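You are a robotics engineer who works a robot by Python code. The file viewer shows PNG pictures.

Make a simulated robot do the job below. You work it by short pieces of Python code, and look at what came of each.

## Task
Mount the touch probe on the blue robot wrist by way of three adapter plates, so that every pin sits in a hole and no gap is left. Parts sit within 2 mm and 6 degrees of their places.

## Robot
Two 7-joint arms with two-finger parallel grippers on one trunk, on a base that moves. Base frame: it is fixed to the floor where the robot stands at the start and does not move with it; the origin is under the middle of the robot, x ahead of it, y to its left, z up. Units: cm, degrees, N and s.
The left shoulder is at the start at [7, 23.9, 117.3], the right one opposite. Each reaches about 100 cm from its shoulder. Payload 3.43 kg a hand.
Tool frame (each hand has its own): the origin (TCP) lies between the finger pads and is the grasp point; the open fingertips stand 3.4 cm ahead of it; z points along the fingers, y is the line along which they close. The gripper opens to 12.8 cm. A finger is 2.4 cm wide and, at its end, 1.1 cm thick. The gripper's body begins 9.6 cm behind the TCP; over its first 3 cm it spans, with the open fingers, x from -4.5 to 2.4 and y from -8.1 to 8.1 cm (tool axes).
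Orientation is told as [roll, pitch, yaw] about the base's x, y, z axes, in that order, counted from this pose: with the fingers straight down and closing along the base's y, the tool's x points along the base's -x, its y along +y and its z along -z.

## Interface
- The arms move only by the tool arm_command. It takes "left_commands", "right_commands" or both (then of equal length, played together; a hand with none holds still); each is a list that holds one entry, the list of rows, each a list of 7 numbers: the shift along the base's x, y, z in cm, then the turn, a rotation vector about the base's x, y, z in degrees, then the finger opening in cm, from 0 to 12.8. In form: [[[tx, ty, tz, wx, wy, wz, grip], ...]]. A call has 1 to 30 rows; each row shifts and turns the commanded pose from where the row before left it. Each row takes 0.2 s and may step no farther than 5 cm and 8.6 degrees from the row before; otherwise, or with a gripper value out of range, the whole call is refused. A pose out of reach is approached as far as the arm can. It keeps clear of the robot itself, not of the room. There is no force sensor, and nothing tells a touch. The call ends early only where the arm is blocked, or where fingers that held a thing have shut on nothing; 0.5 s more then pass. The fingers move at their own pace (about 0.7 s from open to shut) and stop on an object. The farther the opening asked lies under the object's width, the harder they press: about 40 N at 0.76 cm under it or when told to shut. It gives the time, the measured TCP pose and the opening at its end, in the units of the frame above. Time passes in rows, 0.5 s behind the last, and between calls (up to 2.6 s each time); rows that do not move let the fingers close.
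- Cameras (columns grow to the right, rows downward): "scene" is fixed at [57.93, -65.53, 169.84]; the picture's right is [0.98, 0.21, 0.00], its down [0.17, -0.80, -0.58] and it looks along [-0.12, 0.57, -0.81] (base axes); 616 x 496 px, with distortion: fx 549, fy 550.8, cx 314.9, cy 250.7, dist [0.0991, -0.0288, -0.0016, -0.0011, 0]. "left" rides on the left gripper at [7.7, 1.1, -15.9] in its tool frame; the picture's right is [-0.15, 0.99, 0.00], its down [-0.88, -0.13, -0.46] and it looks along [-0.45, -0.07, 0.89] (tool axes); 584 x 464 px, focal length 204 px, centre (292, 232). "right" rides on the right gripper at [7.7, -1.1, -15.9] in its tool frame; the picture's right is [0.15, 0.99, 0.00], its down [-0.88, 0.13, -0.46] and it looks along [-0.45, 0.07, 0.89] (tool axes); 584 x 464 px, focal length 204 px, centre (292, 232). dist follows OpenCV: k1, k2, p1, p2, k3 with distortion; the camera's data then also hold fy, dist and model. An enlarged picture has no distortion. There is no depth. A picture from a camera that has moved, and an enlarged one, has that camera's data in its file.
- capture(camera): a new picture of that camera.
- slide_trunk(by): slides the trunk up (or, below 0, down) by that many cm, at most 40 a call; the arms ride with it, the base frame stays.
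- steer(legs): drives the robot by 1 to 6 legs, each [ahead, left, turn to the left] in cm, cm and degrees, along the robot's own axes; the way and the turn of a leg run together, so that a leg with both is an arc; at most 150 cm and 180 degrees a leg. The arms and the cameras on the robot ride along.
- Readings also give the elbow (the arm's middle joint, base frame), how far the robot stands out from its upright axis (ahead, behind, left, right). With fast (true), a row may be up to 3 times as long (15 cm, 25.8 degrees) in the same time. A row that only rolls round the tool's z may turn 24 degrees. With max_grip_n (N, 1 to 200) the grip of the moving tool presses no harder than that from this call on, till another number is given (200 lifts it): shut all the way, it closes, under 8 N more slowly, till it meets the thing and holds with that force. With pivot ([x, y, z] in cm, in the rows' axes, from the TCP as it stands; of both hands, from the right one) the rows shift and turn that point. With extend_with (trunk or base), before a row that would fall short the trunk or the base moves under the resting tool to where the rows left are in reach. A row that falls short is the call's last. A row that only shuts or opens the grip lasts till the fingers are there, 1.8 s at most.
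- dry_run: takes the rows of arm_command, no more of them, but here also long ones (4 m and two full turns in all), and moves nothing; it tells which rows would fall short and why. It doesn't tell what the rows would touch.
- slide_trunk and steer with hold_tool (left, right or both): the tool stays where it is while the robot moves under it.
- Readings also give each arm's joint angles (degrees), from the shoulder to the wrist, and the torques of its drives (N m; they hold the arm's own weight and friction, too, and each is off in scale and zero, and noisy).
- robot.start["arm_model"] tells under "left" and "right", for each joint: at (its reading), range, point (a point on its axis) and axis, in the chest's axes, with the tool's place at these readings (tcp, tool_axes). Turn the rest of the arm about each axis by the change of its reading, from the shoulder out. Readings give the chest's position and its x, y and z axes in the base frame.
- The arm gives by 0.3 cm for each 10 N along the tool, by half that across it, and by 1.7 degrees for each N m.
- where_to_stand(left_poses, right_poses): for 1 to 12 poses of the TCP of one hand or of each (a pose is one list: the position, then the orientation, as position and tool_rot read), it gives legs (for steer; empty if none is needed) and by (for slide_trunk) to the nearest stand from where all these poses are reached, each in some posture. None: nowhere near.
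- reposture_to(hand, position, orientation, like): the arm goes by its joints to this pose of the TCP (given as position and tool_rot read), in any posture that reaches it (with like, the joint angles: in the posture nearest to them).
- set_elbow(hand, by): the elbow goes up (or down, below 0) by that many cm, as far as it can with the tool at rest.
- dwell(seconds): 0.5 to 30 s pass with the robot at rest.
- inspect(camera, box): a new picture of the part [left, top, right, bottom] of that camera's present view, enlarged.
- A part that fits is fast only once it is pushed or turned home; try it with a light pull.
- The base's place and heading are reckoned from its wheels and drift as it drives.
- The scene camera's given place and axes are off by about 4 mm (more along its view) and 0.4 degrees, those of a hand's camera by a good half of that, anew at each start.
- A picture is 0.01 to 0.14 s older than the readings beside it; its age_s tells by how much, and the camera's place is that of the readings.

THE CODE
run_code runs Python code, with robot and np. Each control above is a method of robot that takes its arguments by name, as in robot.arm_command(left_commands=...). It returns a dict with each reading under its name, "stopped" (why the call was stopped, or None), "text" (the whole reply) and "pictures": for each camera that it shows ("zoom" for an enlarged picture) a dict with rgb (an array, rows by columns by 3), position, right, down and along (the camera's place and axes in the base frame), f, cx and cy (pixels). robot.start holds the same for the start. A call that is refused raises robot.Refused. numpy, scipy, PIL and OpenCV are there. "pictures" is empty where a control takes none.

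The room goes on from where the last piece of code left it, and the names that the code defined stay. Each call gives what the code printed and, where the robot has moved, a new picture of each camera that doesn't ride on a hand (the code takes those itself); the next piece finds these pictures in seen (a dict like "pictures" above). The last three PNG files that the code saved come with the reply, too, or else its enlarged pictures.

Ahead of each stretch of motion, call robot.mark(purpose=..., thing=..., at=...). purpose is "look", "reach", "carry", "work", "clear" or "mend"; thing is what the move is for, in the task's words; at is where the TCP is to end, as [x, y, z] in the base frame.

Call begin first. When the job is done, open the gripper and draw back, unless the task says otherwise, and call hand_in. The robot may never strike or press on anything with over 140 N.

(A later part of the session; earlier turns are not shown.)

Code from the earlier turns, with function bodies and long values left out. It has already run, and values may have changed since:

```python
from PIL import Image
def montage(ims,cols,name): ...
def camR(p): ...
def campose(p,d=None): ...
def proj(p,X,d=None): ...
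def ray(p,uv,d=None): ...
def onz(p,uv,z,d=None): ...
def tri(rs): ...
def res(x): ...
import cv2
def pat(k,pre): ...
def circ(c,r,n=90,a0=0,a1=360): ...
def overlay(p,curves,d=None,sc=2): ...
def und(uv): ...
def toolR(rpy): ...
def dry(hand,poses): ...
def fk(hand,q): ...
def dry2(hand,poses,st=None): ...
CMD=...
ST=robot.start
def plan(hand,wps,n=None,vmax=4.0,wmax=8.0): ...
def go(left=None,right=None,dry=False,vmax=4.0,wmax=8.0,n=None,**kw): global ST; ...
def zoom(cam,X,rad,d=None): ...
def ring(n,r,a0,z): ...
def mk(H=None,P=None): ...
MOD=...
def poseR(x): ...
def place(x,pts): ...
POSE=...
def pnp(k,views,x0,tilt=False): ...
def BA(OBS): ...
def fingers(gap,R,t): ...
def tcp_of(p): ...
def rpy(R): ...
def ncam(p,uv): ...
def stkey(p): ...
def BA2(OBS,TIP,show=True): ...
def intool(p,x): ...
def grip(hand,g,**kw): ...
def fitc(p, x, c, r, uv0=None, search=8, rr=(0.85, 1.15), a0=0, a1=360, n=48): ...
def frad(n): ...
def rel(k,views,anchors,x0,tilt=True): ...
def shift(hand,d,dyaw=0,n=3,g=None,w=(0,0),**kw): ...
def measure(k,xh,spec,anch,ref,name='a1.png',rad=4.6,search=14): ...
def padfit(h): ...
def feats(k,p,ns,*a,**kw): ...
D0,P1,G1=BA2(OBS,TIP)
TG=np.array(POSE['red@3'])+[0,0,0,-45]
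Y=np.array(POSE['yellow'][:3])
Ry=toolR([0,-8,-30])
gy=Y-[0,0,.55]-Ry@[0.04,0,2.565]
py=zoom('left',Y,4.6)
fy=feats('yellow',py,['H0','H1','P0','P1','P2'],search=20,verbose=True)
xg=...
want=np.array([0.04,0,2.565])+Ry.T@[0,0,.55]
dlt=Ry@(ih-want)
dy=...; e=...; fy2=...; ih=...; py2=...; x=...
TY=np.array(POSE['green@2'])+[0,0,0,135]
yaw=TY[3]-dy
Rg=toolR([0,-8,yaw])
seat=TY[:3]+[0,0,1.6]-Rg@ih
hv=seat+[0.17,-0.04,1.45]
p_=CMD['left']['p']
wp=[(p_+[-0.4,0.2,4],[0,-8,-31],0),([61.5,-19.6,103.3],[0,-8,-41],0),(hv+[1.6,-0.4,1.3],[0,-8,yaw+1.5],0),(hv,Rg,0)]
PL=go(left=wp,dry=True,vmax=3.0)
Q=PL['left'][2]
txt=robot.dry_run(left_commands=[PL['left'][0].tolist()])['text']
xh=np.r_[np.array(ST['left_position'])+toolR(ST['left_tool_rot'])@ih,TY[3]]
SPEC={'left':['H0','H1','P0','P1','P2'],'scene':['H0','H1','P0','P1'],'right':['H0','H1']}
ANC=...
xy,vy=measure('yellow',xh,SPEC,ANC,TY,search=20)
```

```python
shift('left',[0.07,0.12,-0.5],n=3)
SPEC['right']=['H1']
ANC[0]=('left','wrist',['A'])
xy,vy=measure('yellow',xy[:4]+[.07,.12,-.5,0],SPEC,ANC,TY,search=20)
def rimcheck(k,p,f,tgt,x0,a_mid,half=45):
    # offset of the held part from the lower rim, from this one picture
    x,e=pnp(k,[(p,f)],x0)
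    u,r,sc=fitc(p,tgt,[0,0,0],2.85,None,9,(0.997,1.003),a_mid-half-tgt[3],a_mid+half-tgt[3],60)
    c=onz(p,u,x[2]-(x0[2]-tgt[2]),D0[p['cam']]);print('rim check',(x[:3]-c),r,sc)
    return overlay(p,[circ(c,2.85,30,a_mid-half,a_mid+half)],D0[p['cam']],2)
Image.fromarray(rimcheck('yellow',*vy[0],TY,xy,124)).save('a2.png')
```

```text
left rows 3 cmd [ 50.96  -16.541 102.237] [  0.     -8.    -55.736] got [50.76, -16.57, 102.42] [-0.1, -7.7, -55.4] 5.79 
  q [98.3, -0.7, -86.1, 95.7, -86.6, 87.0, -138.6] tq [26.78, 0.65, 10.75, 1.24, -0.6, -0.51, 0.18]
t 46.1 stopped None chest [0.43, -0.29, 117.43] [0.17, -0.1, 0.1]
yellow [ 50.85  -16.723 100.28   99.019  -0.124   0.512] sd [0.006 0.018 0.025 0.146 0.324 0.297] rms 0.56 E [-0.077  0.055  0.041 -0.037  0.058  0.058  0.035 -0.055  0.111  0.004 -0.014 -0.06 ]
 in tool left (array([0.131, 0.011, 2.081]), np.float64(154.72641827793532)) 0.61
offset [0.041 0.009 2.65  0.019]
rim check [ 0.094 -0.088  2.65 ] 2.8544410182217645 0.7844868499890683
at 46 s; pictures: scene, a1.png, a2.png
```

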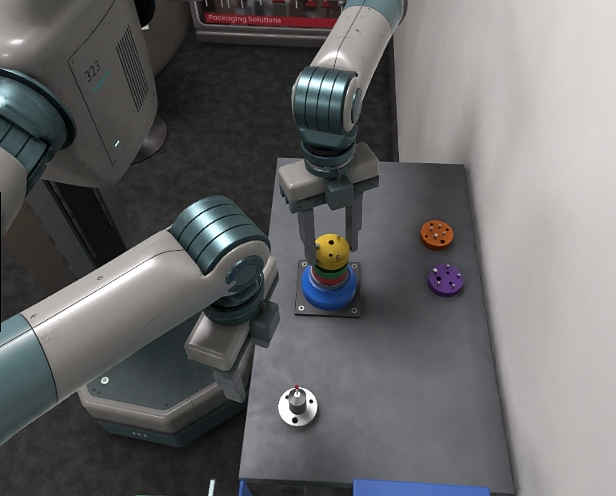

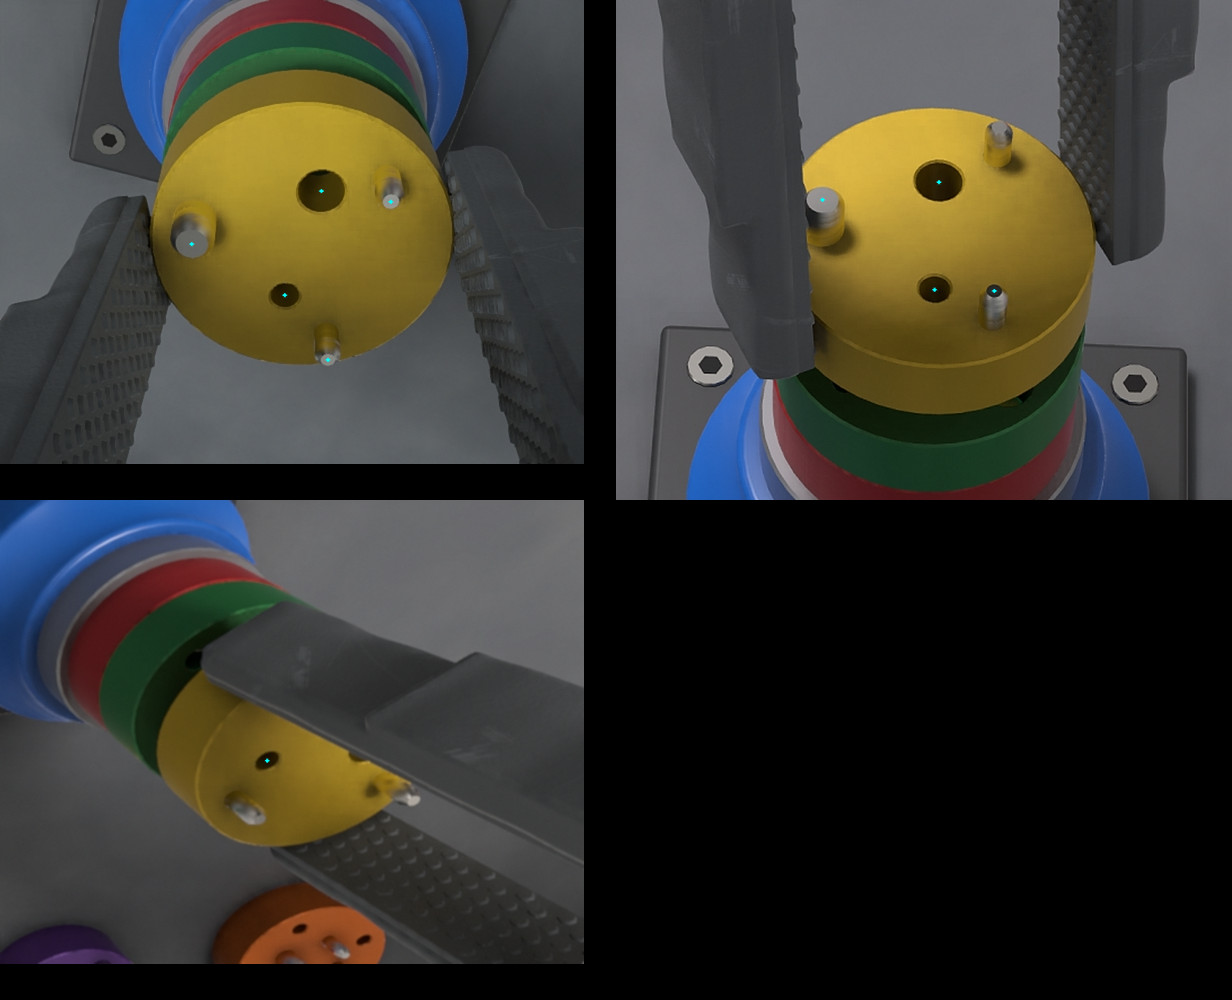

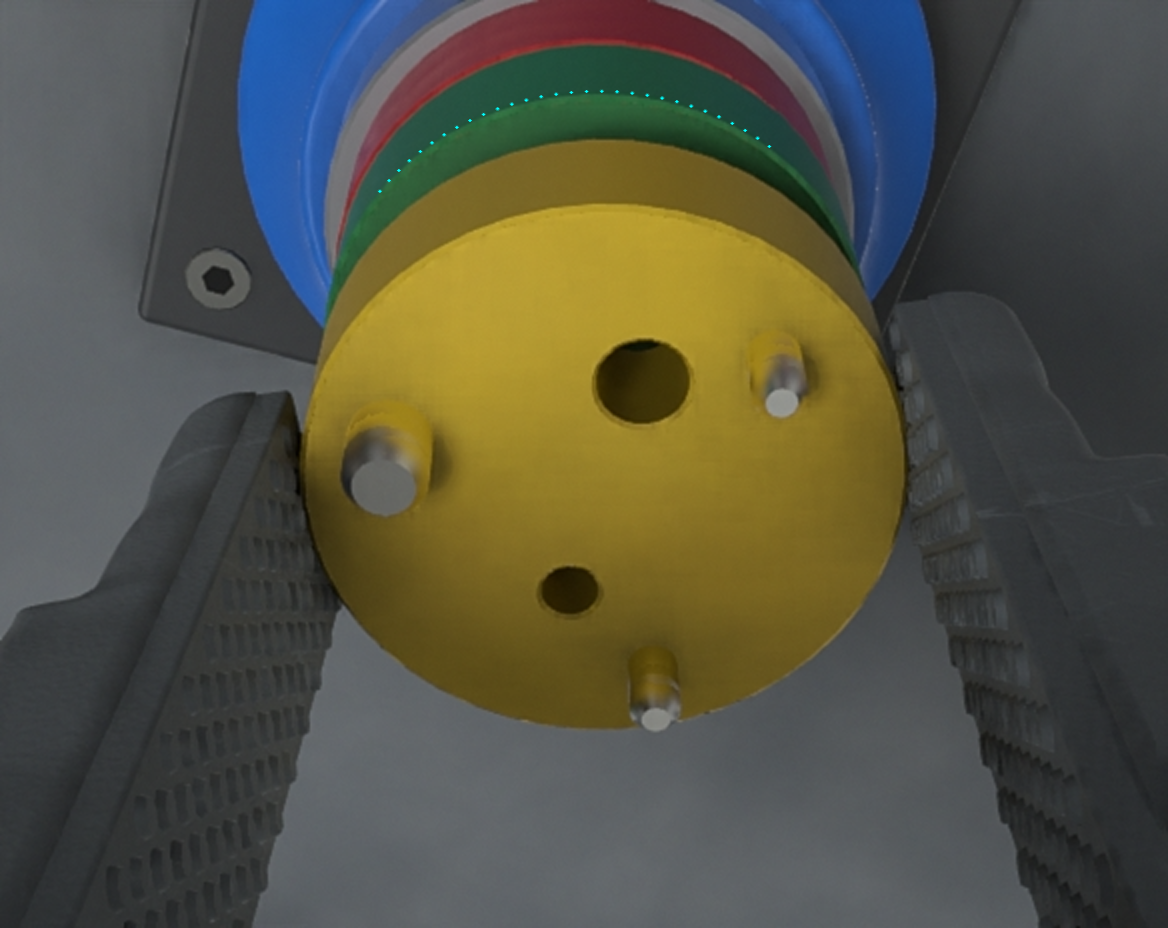

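```python
c_=CMD['left']
go(left=[(c_['p']+[-0.05,0,-0.15],c_['R'],0),(c_['p']+[-0.07,-0.01,-1.22],c_['R'],0)],n=7)
xy,vy=measure('yellow',TY+[0,0,1.6,0],SPEC,ANC,TY,search=25)
```

```text
left rows 7 cmd [ 50.89  -16.551 101.017] [  0.     -8.    -55.736] got [50.72, -16.45, 101.16] [0.0, -7.8, -55.4] 5.79 
  q [97.5, -0.6, -86.8, 96.2, -87.6, 86.3, -138.3] tq [24.98, 1.27, 8.56, 1.51, -0.34, -0.27, 0.31]
t 47.6 stopped None chest [0.4, -0.29, 117.44] [0.17, -0.1, 0.1]
yellow [ 50.852 -16.682  99.221  99.063  -0.298   0.145] sd [0.006 0.017 0.024 0.146 0.328 0.3  ] rms 0.59 E [-0.055  0.075  0.036 -0.081  0.044  0.008  0.036 -0.052  0.124  0.012 -0.007 -0.061]
 in tool left (array([0.149, 0.009, 2.054]), np.float64(154.72181066242567)) 0.56
offset [0.043 0.05  1.591 0.063]
at 48 s; pictures: scene, a1.png
```

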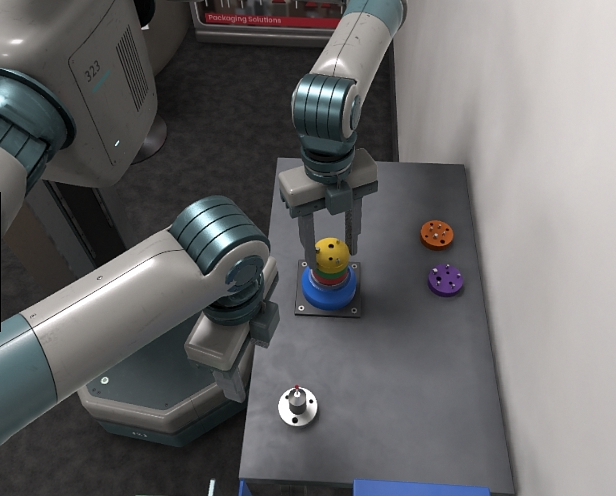

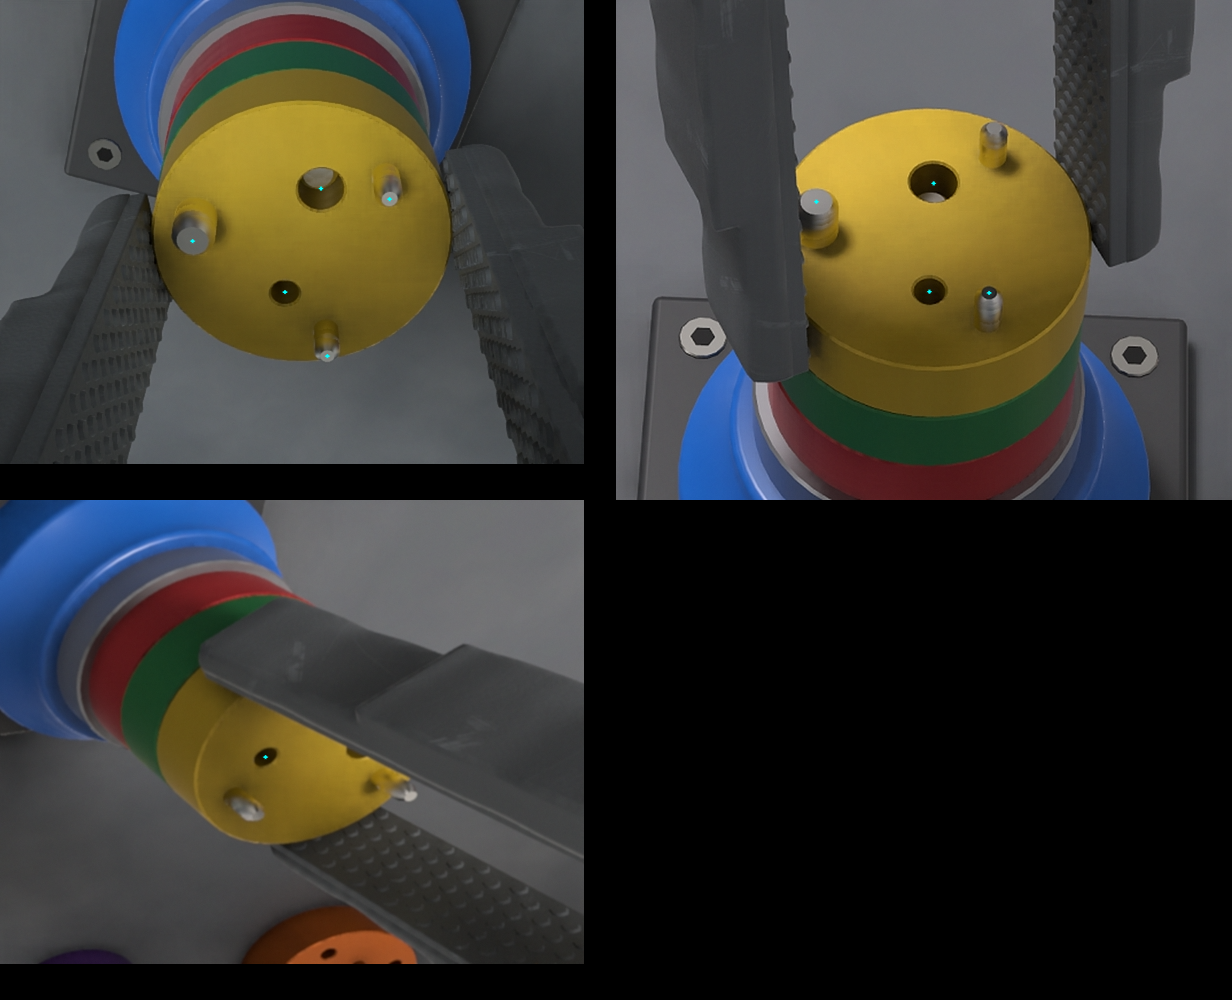

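```python
shift('left',[-0.06,-0.08,0],n=1)
xy,vy=measure('yellow',xy[:4],SPEC,ANC,TY,search=15,name='a2.png')
p_=CMD['left']['p'].copy()
robot.mark(purpose='clear',thing='yellow adapter plate',at=[57,5,110])
grip('left',7.8)
go(left=[(p_+[0,0.2,4.2],[0,-8,-55],8.2),([52.5,-9.5,109],[0,-8,-44],8.2),([57,5,110],[0,-8,-25],8.2)])
xy,vy=measure('yellow',xy[:4],{'scene':['H0','H1','P0','P1','P2'],'right':['H0','H1'],'left':['H0','H1']},[('right','wrist',['A','B']),('right','probe',['H0','H2']),('left','wrist',['C']),('left','orange',['H0','H1','H2','H3'])],TY)
PB=np.array(POSE['probe'][:3])
pp=zoom('right',PB+[0,0,3],6.5)
Image.fromarray(overlay(pp,[circ(PB,2.85),circ(PB,1.3),circ(PB+[0,0,3.6],1.3)],D0['right'],2)).save('a3.png')
```

```text
left rows 1 cmd [ 50.83  -16.631 101.017] [  0.     -8.    -55.736] got [50.71, -16.45, 101.16] [0.0, -7.9, -55.5] 5.79 
  q [97.5, -0.6, -86.8, 96.2, -87.7, 86.3, -138.3] tq [24.43, -0.56, 9.03, 1.36, -0.16, -0.18, 0.18]
t 48.0 stopped None chest [0.39, -0.28, 117.44] [0.17, -0.1, 0.1]
yellow [ 50.851 -16.683  99.219  99.05   -0.237   0.083] sd [0.006 0.017 0.024 0.147 0.33  0.301] rms 0.58 E [-0.051  0.077  0.036 -0.08   0.033  0.035  0.041 -0.056  0.111  0.012 -0.024 -0.07 ]
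 in tool left (array([0.144, 0.011, 2.061]), np.float64(154.714104523834)) 0.56
offset [0.042 0.049 1.589 0.05 ]
left rows 1 cmd [ 50.83  -16.631 101.017] [  0.     -8.    -55.736] got [50.59, -16.5, 101.18] [0.0, -7.8, -55.5] 7.79 
  q [97.4, -0.7, -86.9, 96.4, -87.8, 86.2, -138.0] tq [24.87, 1.2, 9.99, 1.09, -0.42, -0.3, 0.18]
t 48.6 stopped None chest [0.42, -0.3, 117.43] [0.17, -0.1, 0.1]
left rows 10 cmd [ 57.   5. 110.] [ -0.  -8. -25.] got [56.52, 5.18, 110.06] [0.1, -8.0, -25.1] 8.17 
  q [105.1, 25.0, -84.1, 105.3, -80.3, 93.7, -123.7] tq [26.39, 0.12, 9.46, -0.25, -0.6, -0.18, 0.18]
t 51.2 stopped None chest [0.49, -0.21, 117.25] [0.17, -0.1, 0.1]
yellow [ 50.843 -16.711  99.245  99.069  -0.588   0.145] sd [0.006 0.018 0.025 0.167 0.267 0.382] rms 0.35 E [-0.022  0.005  0.057  0.031 -0.064  0.009  0.047 -0.029  0.117  0.05  -0.02  -0.056]
offset [0.034 0.021 1.615 0.069]
at 51 s; pictures: scene, a2.png, a1.png, a3.png
```

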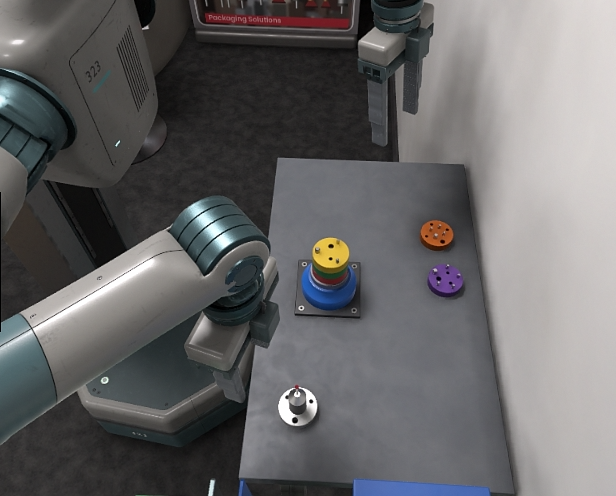

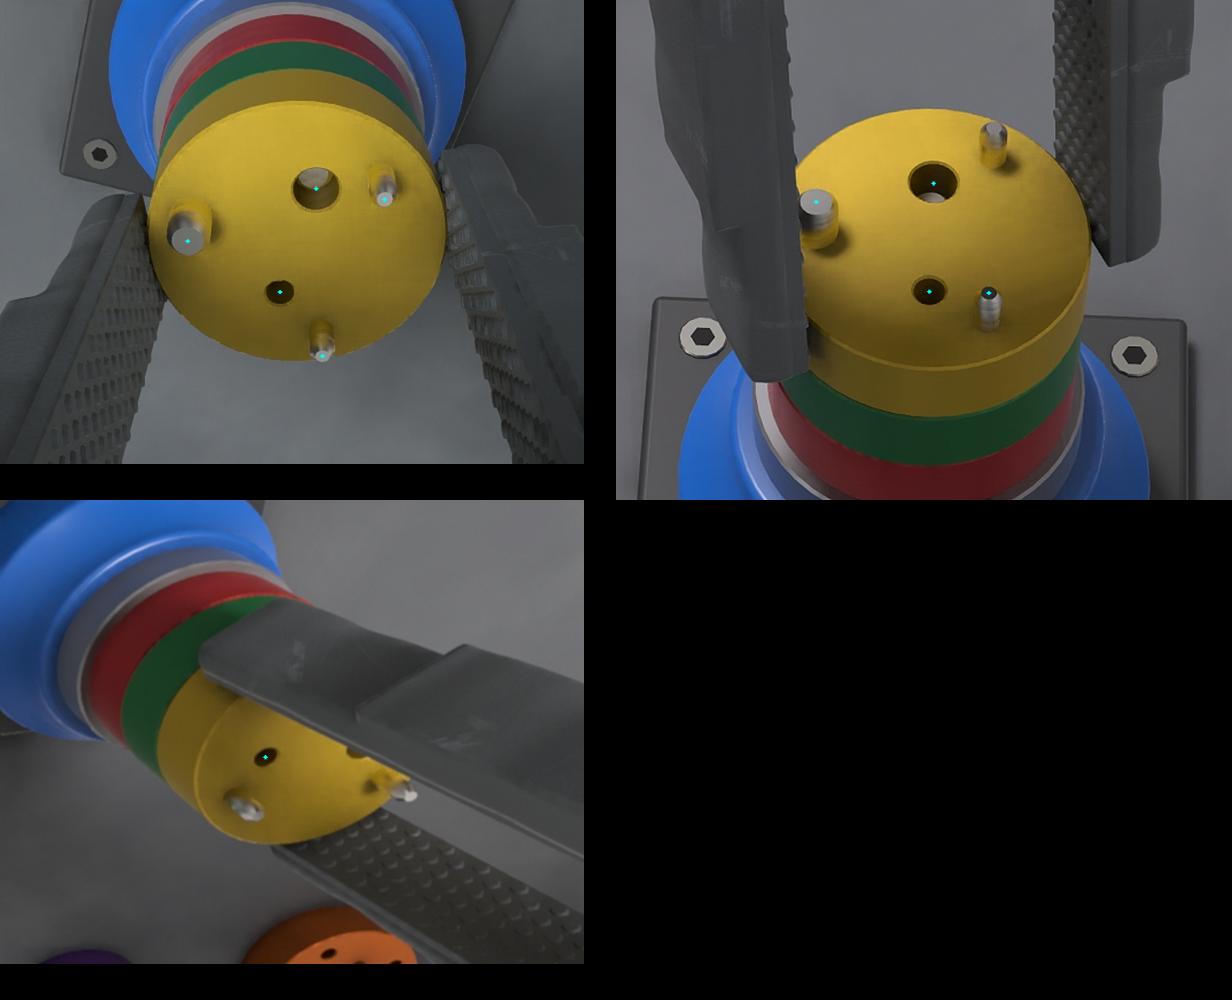

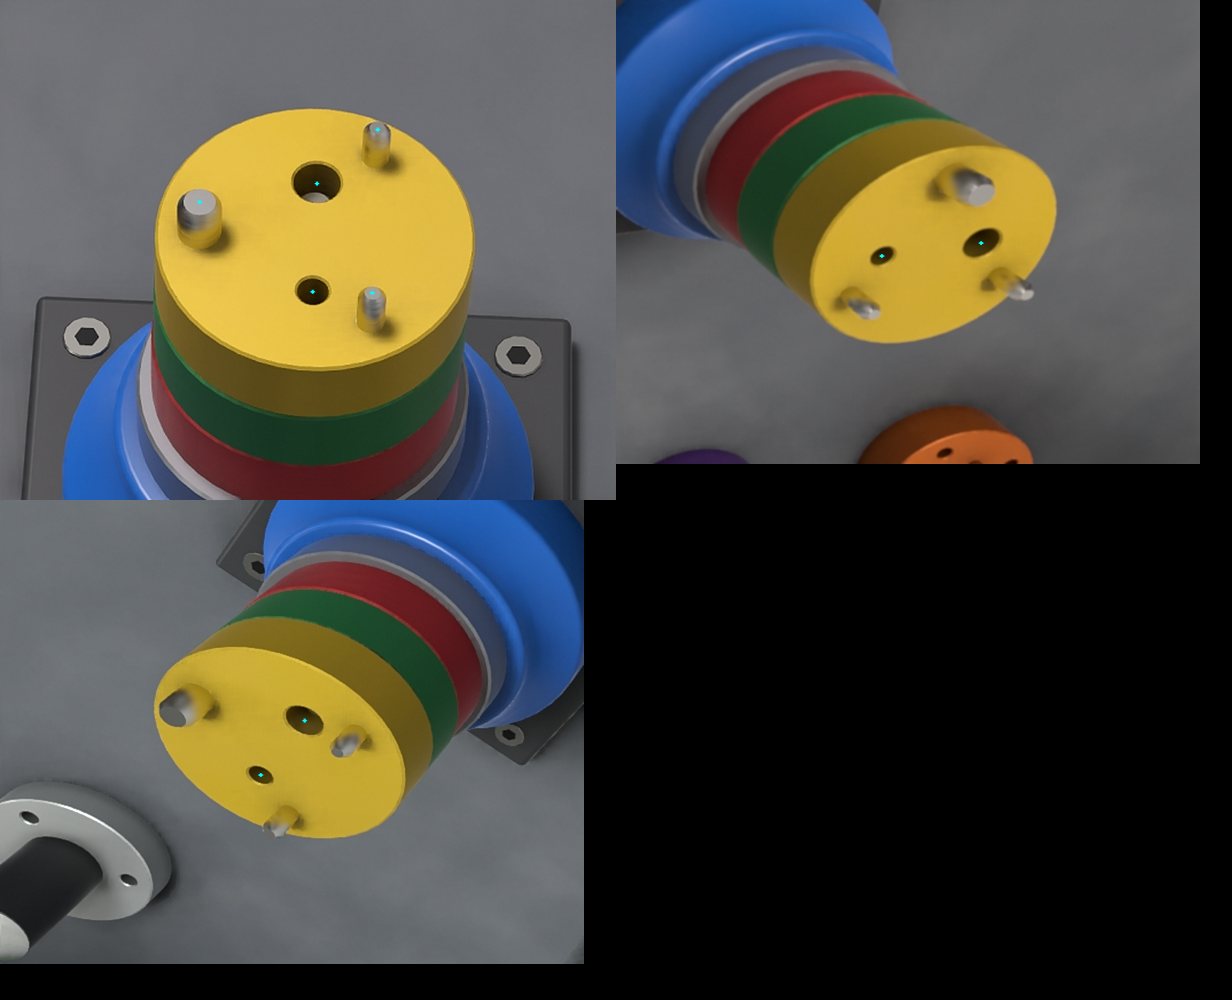

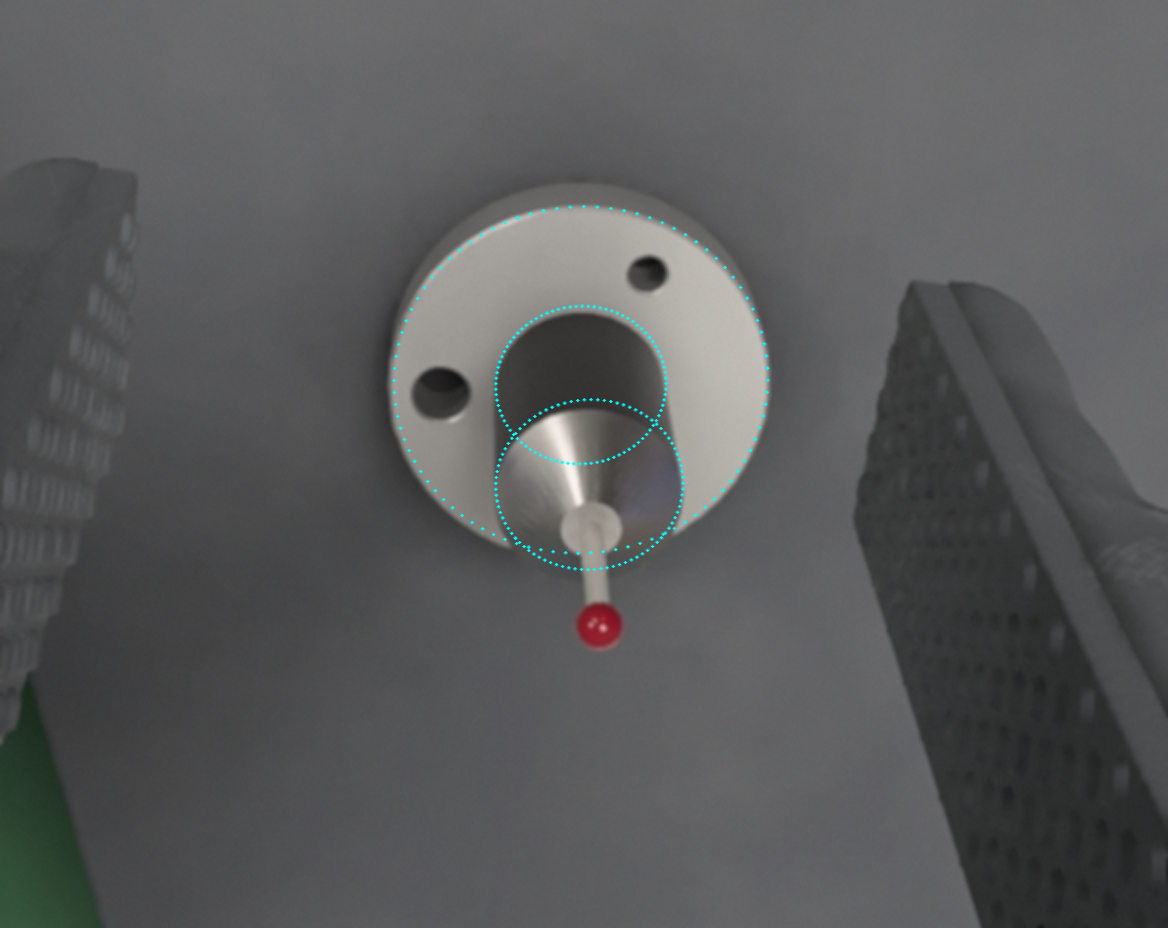

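```python
POSE['yellow@2']=[50.847,-16.697,99.23,99.06]
MOD['probe']['O']=np.zeros(3);MOD['probe']['ball']=np.array([0,0,7.535])
_f2=feats
def ballc(p,u0):
    im=p['rgb'].astype(float);rd=im[...,0]-.5*(im[...,1]+im[...,2]);yy,xx=np.mgrid[:im.shape[0],:im.shape[1]]
    near=np.hypot(xx-u0[0],yy-u0[1])<55;m=((rd>0.45*np.percentile(rd[near],98))&near).astype(np.uint8)
    c=max(cv2.findContours(m,cv2.RETR_EXTERNAL,cv2.CHAIN_APPROX_NONE)[0],key=cv2.contourArea);M=cv2.moments(cv2.convexHull(c))
    return np.array([M['m10'],M['m01']])/M['m00']+.5
def feats(k,p,ns,x=None,**kw):
    x=POSE[k] if x is None else x;m=MOD[k.split('@')[0]]
    f=_f2(k,p,[n for n in ns if n not in('O','ball')],x,**kw)
    pr=lambda n:proj(p,place(x,[m[n]]),D0[p['cam']])[0]
    if 'O' in ns or 'ball' in ns:
        n0=list(f)[0];sh=f[n0]-pr(n0)
        if 'O' in ns: f['O']=fitc(p,x,[0,0,0],2.86,pr('O')+sh,4,(.985,1.015),n=120)[0]
        if 'ball' in ns: f['ball']=ballc(p,pr('ball')+sh)
    return f
fp=feats('probe',pp,['H2','H0','O','ball'],search=10);x,e=pnp('probe',[(pp,fp)],POSE['probe']);print(x,e,POSE['probe'])
gp=PB+[0,0,4.1]
wp=[([48.8,-38.6,102.5],[0,0,-8],6.2),(gp+[0.15,-0.1,3.5],[0,0,-8],5.4),(gp+[0.2,-0.1,0],[0,0,-8],4.4)]
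PL=go(right=wp,dry=True,vmax=2.5)
robot.mark(purpose='reach',thing='touch probe',at=[float(v) for v in gp])
go(right=wp,vmax=2.5)
pp2=zoom('right',PB+[0,0,3],5.0);fp2=feats('probe',pp2,['H2','O','ball'],search=20)
x,e=pnp('probe',[(pp2,fp2)],POSE['probe']);ih,dy=intool(pp2,x);print(x,e,ih,dy)
def dots(p,f):
    im=p['rgb'].copy()
    for u in f.values(): cv2.circle(im,(int(u[0]*16-8),int(u[1]*16-8)),24,(0,255,255),-1,cv2.LINE_AA,4)
    return im
montage([dots(pp2,fp2),zoom('scene',PB+[0,0,2],6)['rgb']],2,'a1.png')
```

```text
[ 50.298 -38.218  89.625 -88.123] 0.18441820351850186 [np.float64(50.312685701632304), np.float64(-38.18177761288003), np.float64(89.46038138974372), np.float64(-88.11863091047765)]
8 every row is in reach
right rows 8 cmd [ 50.513 -38.282  93.56 ] [ 0.  0. -8.] got [50.29, -38.24, 93.7] [0.0, 0.3, -8.1] 4.44 
  q [-51.0, 121.1, 38.6, 119.0, -80.4, 66.6, -122.6] tq [16.71, 10.02, 9.1, -2.85, 0.15, -0.1, 0.01]
t 53.4 stopped None chest [0.53, -0.2, 117.27] [0.17, -0.1, 0.1]
[ 50.222 -38.196  89.538 -87.884] 0.4898859268162153 [ 0.101 -0.004  4.112] -79.73214632005622
at 53 s; pictures: scene, a1.png
```

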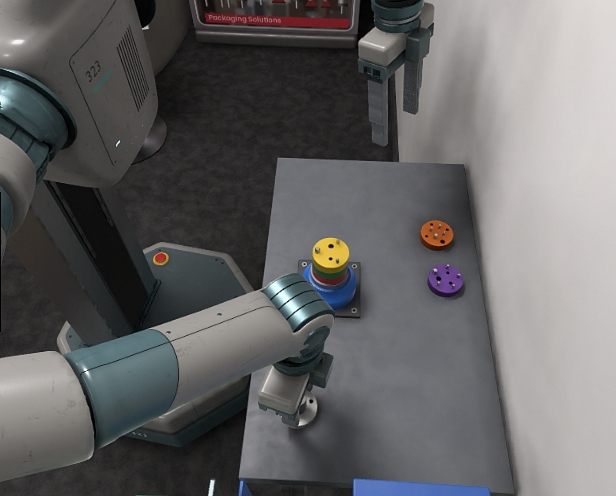

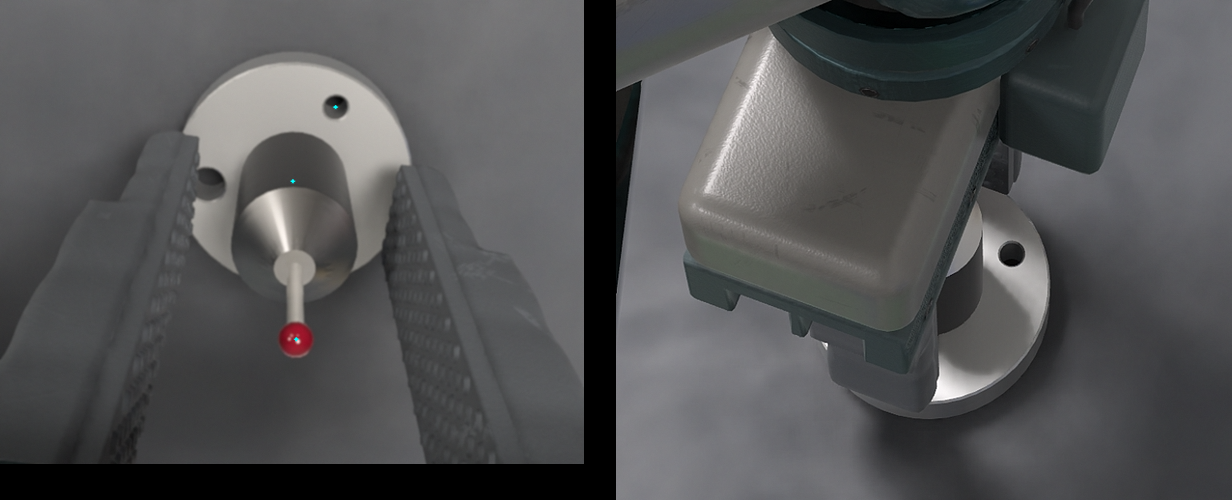

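```python
grip('right',0,max_grip_n=7.9)
pp3=zoom('right',PB+[0,0,3],5.0);fp3=feats('probe',pp3,['H2','O','ball'],search=20)
x,e=pnp('probe',[(pp3,fp3)],POSE['probe']);ih,dy=intool(pp3,x);print(x,e,ih,dy)
Image.fromarray(dots(pp3,fp3)).save('a1.png')
TP=np.array(POSE['yellow@2'])+[0,0,0,90-360]
yaw=TP[3]-dy;Rg=toolR([0,0,yaw]);seat=TP[:3]+[0,0,1.2]-Rg@ih;print(yaw,seat)
hv=seat+[0.05,-0.1,1.5];p_=CMD['right']['p']
wp=[(p_+[0,0.3,4.5],[0,0,-11],0),([50.6,-31,106.3],[0,0,-42],0),(hv+[0,-1.8,1.3],[0,0,yaw+5],0),(hv,Rg,0)]
PL=go(right=wp,dry=True,vmax=3.0)
Q=PL['right'][2];print(np.c_[np.hypot(Q[:,0]-TP[0],Q[:,1]-TP[1]),Q[:,2]-ih[2]-1.2-100.15].T)
```

```text
right rows 1 cmd [ 50.513 -38.282  93.56 ] [ 0.  0. -8.] got [50.29, -38.27, 93.72] [0.1, 0.1, -8.1] 2.55 
  q [-50.9, 121.0, 38.5, 119.0, -80.5, 66.6, -122.6] tq [16.6, 9.86, 9.14, -3.12, -0.01, -0.12, -0.01]
t 55.2 stopped None chest [0.51, -0.19, 117.27] [0.17, -0.1, 0.1]
[ 50.22  -38.17   89.591 -88.315] 0.48415269948103123 [ 0.112 -0.027  4.149] -80.21161084331345
-90.72838915668655 [ 50.873 -16.81  104.579]
16 every row is in reach
[[ 21.587  21.574  21.481  21.223  20.367  18.878  17.048  15.17   13.47   11.731   9.914   8.038   6.119   4.174   2.22    0.894   0.226]
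 [-11.939 -11.05   -9.331  -7.047  -4.802  -2.594  -0.722   0.515   0.952   1.224   1.451   1.631   1.764   1.848   1.88    1.203   0.58 ]]
at 55 s; pictures: scene, a1.png
```

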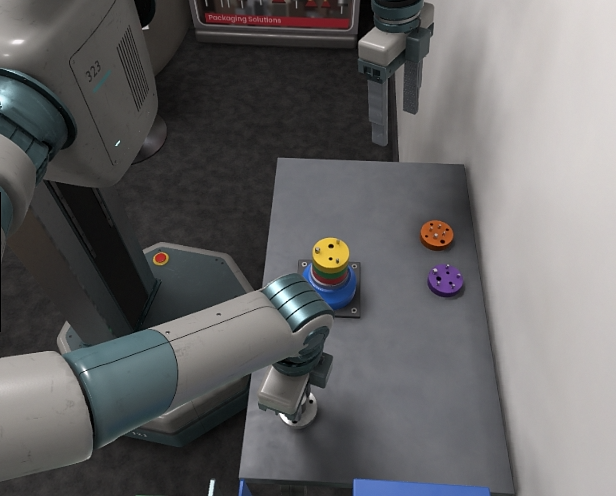

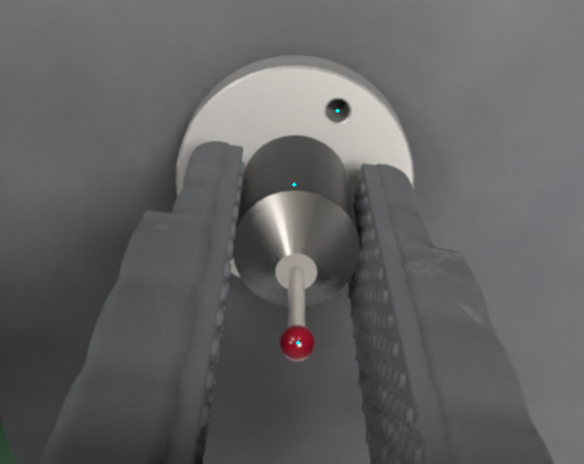

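```python
robot.mark(purpose='carry',thing='touch probe',at=[float(v) for v in seat])
go(right=wp,vmax=3.0)
xh=np.r_[np.array(ST['right_position'])+toolR(ST['right_tool_rot'])@ih,TP[3]]
SPEC={'right':['H2','O','ball'],'scene':['H1','O'],'left':['H2','O','ball']}
ANC=[('right','wrist',['B','C']),('left','wrist',['C']),('left','orange',['H0','H1','H2','H3'])]
xp,vp=measure('probe',xh,SPEC,ANC,TP,search=20,rad=7.5)
```

```text
right rows 16 cmd [ 50.923 -16.91  106.079] [  0.      0.    -90.728] got [50.91, -16.65, 106.34] [-0.4, 0.1, -90.8] 2.55 
  q [-48.3, 146.5, 56.1, 117.5, -61.8, 69.2, -20.9] tq [20.49, 3.3, 8.81, -4.85, -0.01, -0.13, 0.05]
t 59.0 stopped None chest [0.52, -0.04, 117.19] [0.17, -0.1, 0.1]
probe [  50.925  -16.742  102.037 -170.928   -1.518    0.599] sd [0.014 0.024 0.032 0.482 0.431 0.235] rms 6.45 E [ 0.028  0.03  -0.086  0.102 -0.161 -0.057  0.226 -0.084  0.463 -0.099 -0.041  0.028]
offset [ 0.078 -0.045  2.807  0.012]
at 59 s; pictures: scene, a1.png
```

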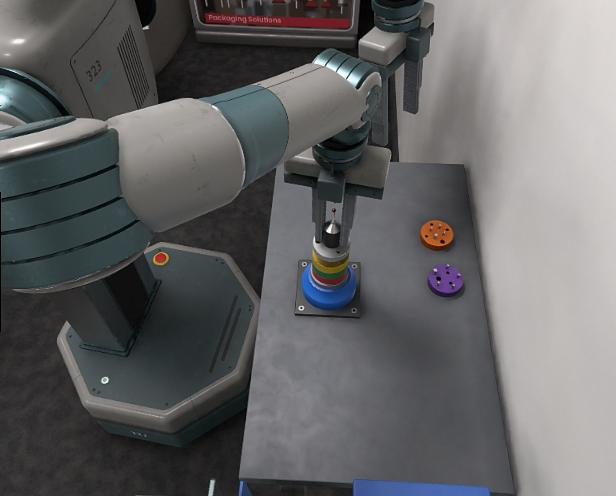

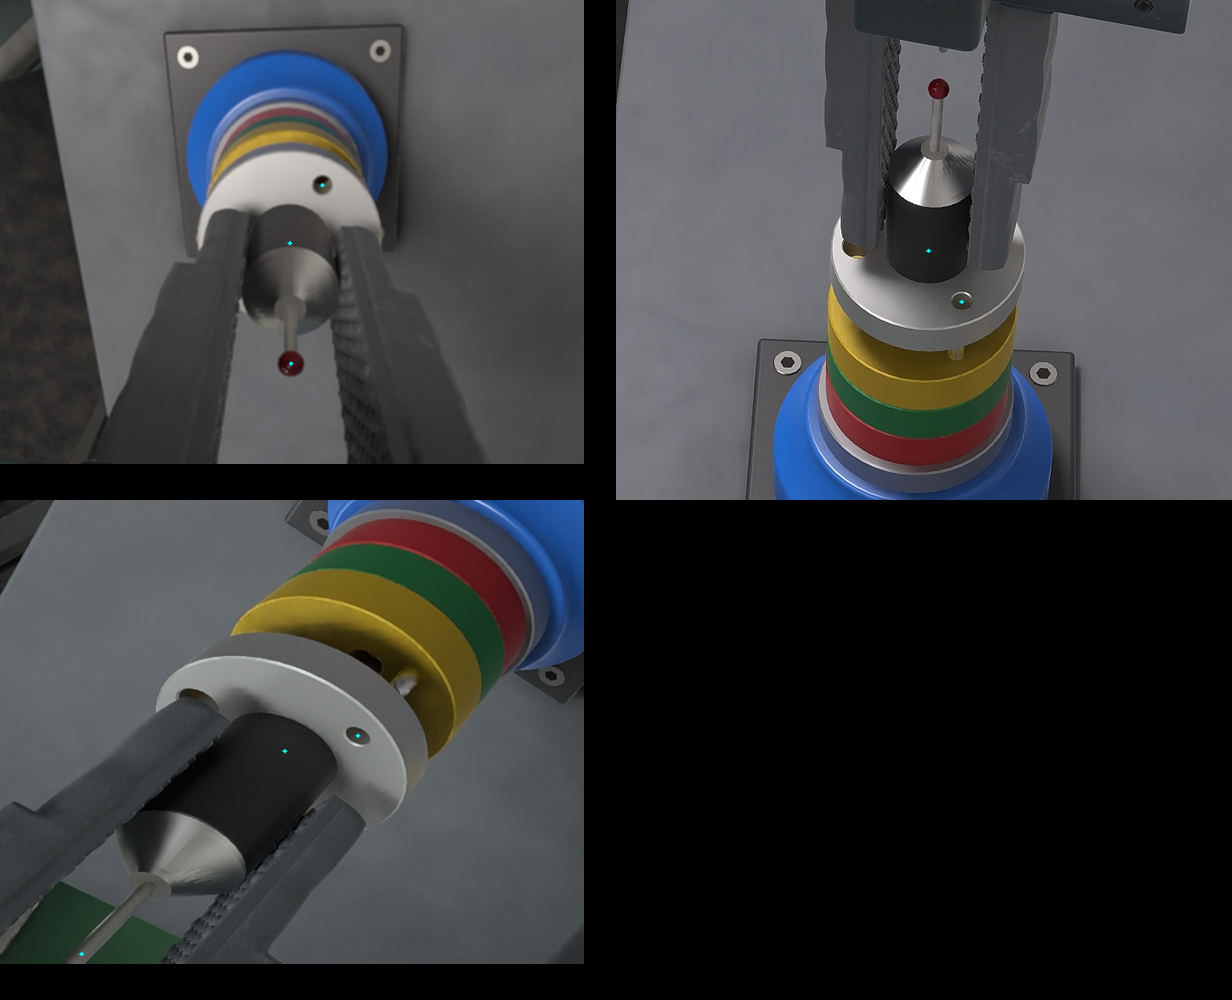

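```python
SPEC={'right':['H2','O','ball'],'scene':['H1','O','ball'],'left':['H2','O']}
xp,vp=measure('probe',xp[:4],SPEC,ANC,TP,search=10,rad=6.5)
x,e=pnp('probe',[vp[0]],xp);print(intool(vp[0][0],x),e)
print('bottom centre',place(xp,[[0,0,-1.2]])[0]-TP[:3])
```

```text
probe [  50.927  -16.715  102.052 -170.979    0.147    0.287] sd [0.01  0.02  0.027 0.312 0.159 0.103] rms 0.6 E [-0.046 -0.001  0.039  0.071 -0.075 -0.088  0.143  0.018  0.151 -0.115  0.104  0.077]
offset [ 0.08  -0.018  2.822 -0.039]
(array([0.124, 0.028, 4.109]), np.float64(-79.1207503255846)) 1.0052322525404596
bottom centre [ 0.074 -0.015  1.622]
at 59 s; pictures: a1.png
```

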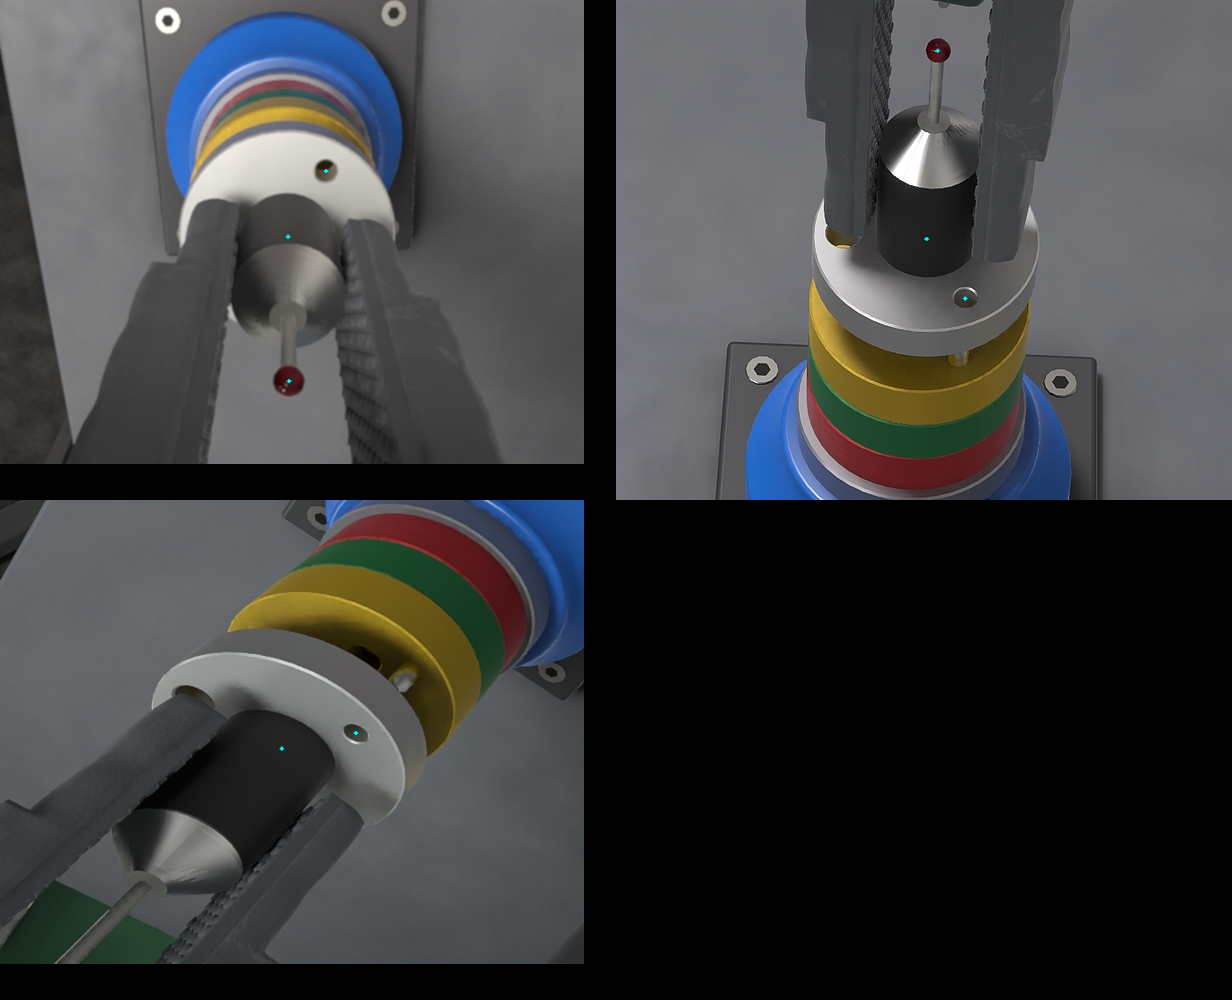

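```python
shift('right',[-0.06,-0.02,-0.58],n=3)
xp,vp=measure('probe',xp[:4]+[-.1,0,-.6,0],SPEC,ANC,TP,search=14,rad=6.5)
o=place(xp,[[0,0,-1.2]])[0]-TP[:3];print('bottom centre',o)
```

```text
right rows 3 cmd [ 50.863 -16.93  105.499] [  0.      0.    -90.728] got [50.68, -16.68, 105.65] [-0.3, 0.2, -90.7] 2.55 
  q [-48.7, 146.5, 55.7, 118.0, -62.4, 68.5, -20.6] tq [20.55, 3.11, 8.42, -4.67, -0.01, -0.13, 0.08]
t 60.0 stopped None chest [0.52, -0.04, 117.19] [0.17, -0.1, 0.1]
probe [  50.831  -16.716  101.465 -170.96     0.081    0.31 ] sd [0.01  0.019 0.027 0.306 0.146 0.103] rms 0.5 E [-0.044 -0.019  0.026  0.055 -0.077 -0.065  0.178  0.055  0.096 -0.054  0.119  0.087]
offset [-0.016 -0.019  2.235 -0.02 ]
bottom centre [-0.022 -0.017  1.035]
at 60 s; pictures: scene, a1.png
```

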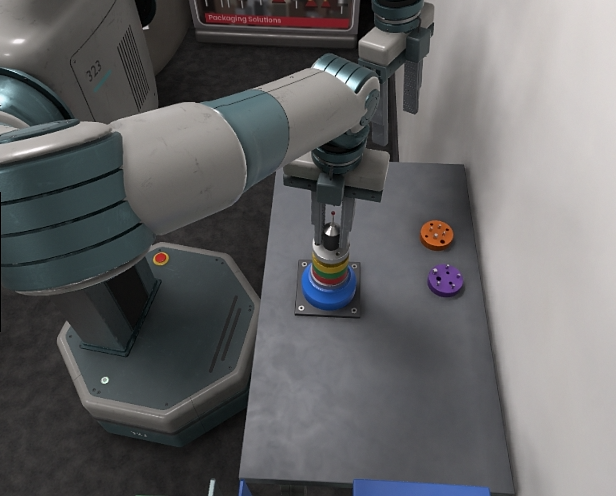

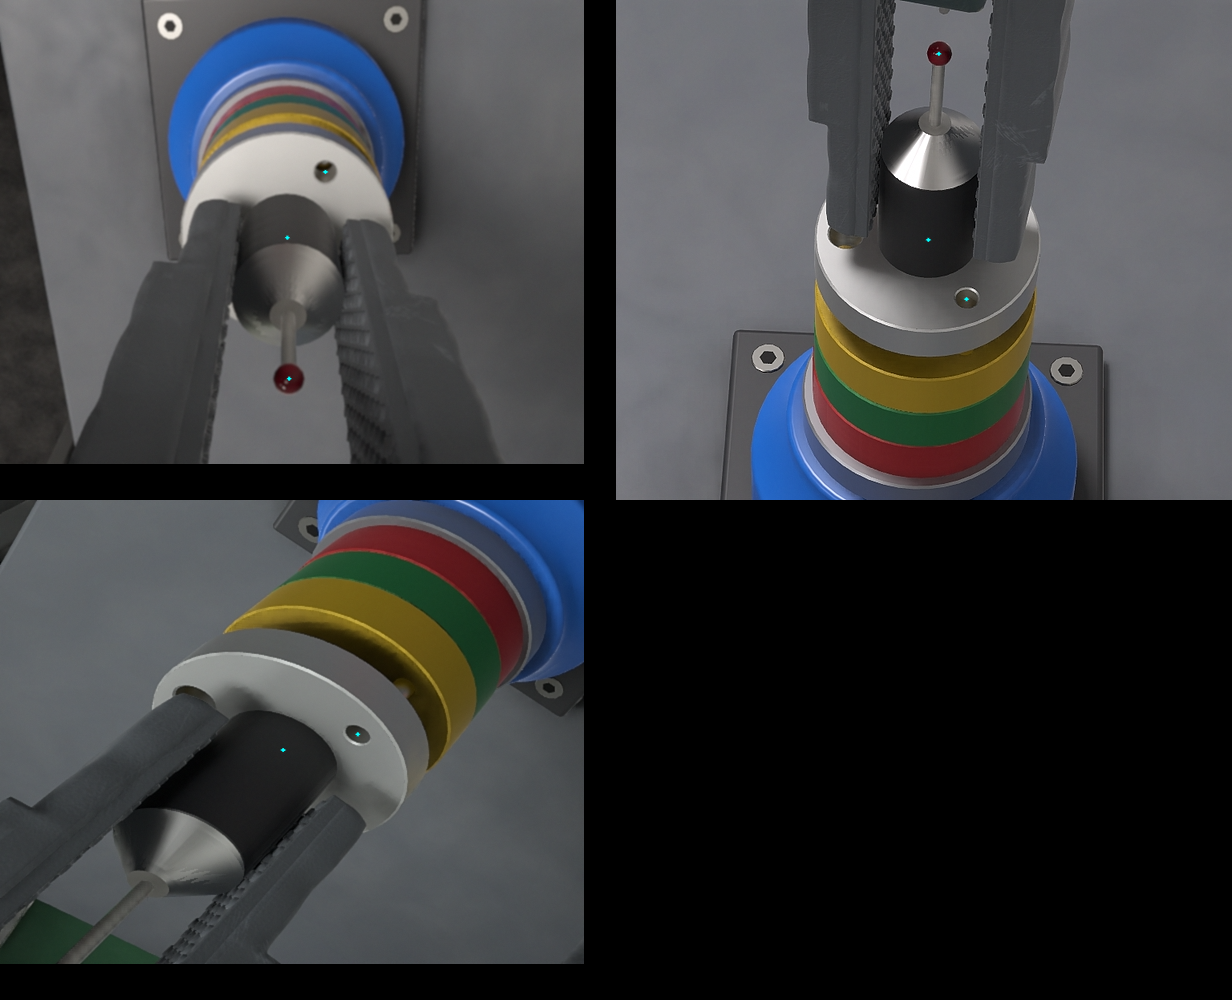

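```python
shift('right',[-0.03,-0.03,-1.25],n=6)
xp,vp=measure('probe',TP+[0,0,1.2,0],SPEC,ANC,TP,search=20,rad=6.5)
print('from wrist axis',xp[:3]-np.array(POSE['wrist'][:3]))
```

```text
right rows 6 cmd [ 50.833 -16.96  104.249] [  0.      0.    -90.728] got [50.64, -16.72, 104.7] [-0.1, 0.1, -90.7] 2.55 
  q [-49.2, 146.6, 54.9, 118.9, -63.8, 67.1, -19.6] tq [19.12, 4.37, 6.97, -3.48, 0.29, -0.28, 0.07]
t 61.3 stopped None chest [0.49, -0.04, 117.2] [0.17, -0.1, 0.1]
probe [  50.69   -16.745  100.413 -170.905    0.139   -0.049] sd [0.009 0.019 0.027 0.306 0.154 0.104] rms 0.62 E [-0.054 -0.02   0.051  0.053 -0.066 -0.047  0.222  0.073  0.169 -0.115  0.182  0.113]
offset [-0.157 -0.048  1.183  0.035]
from wrist axis [-0.073  0.019  6.003]
at 61 s; pictures: scene, a1.png
```

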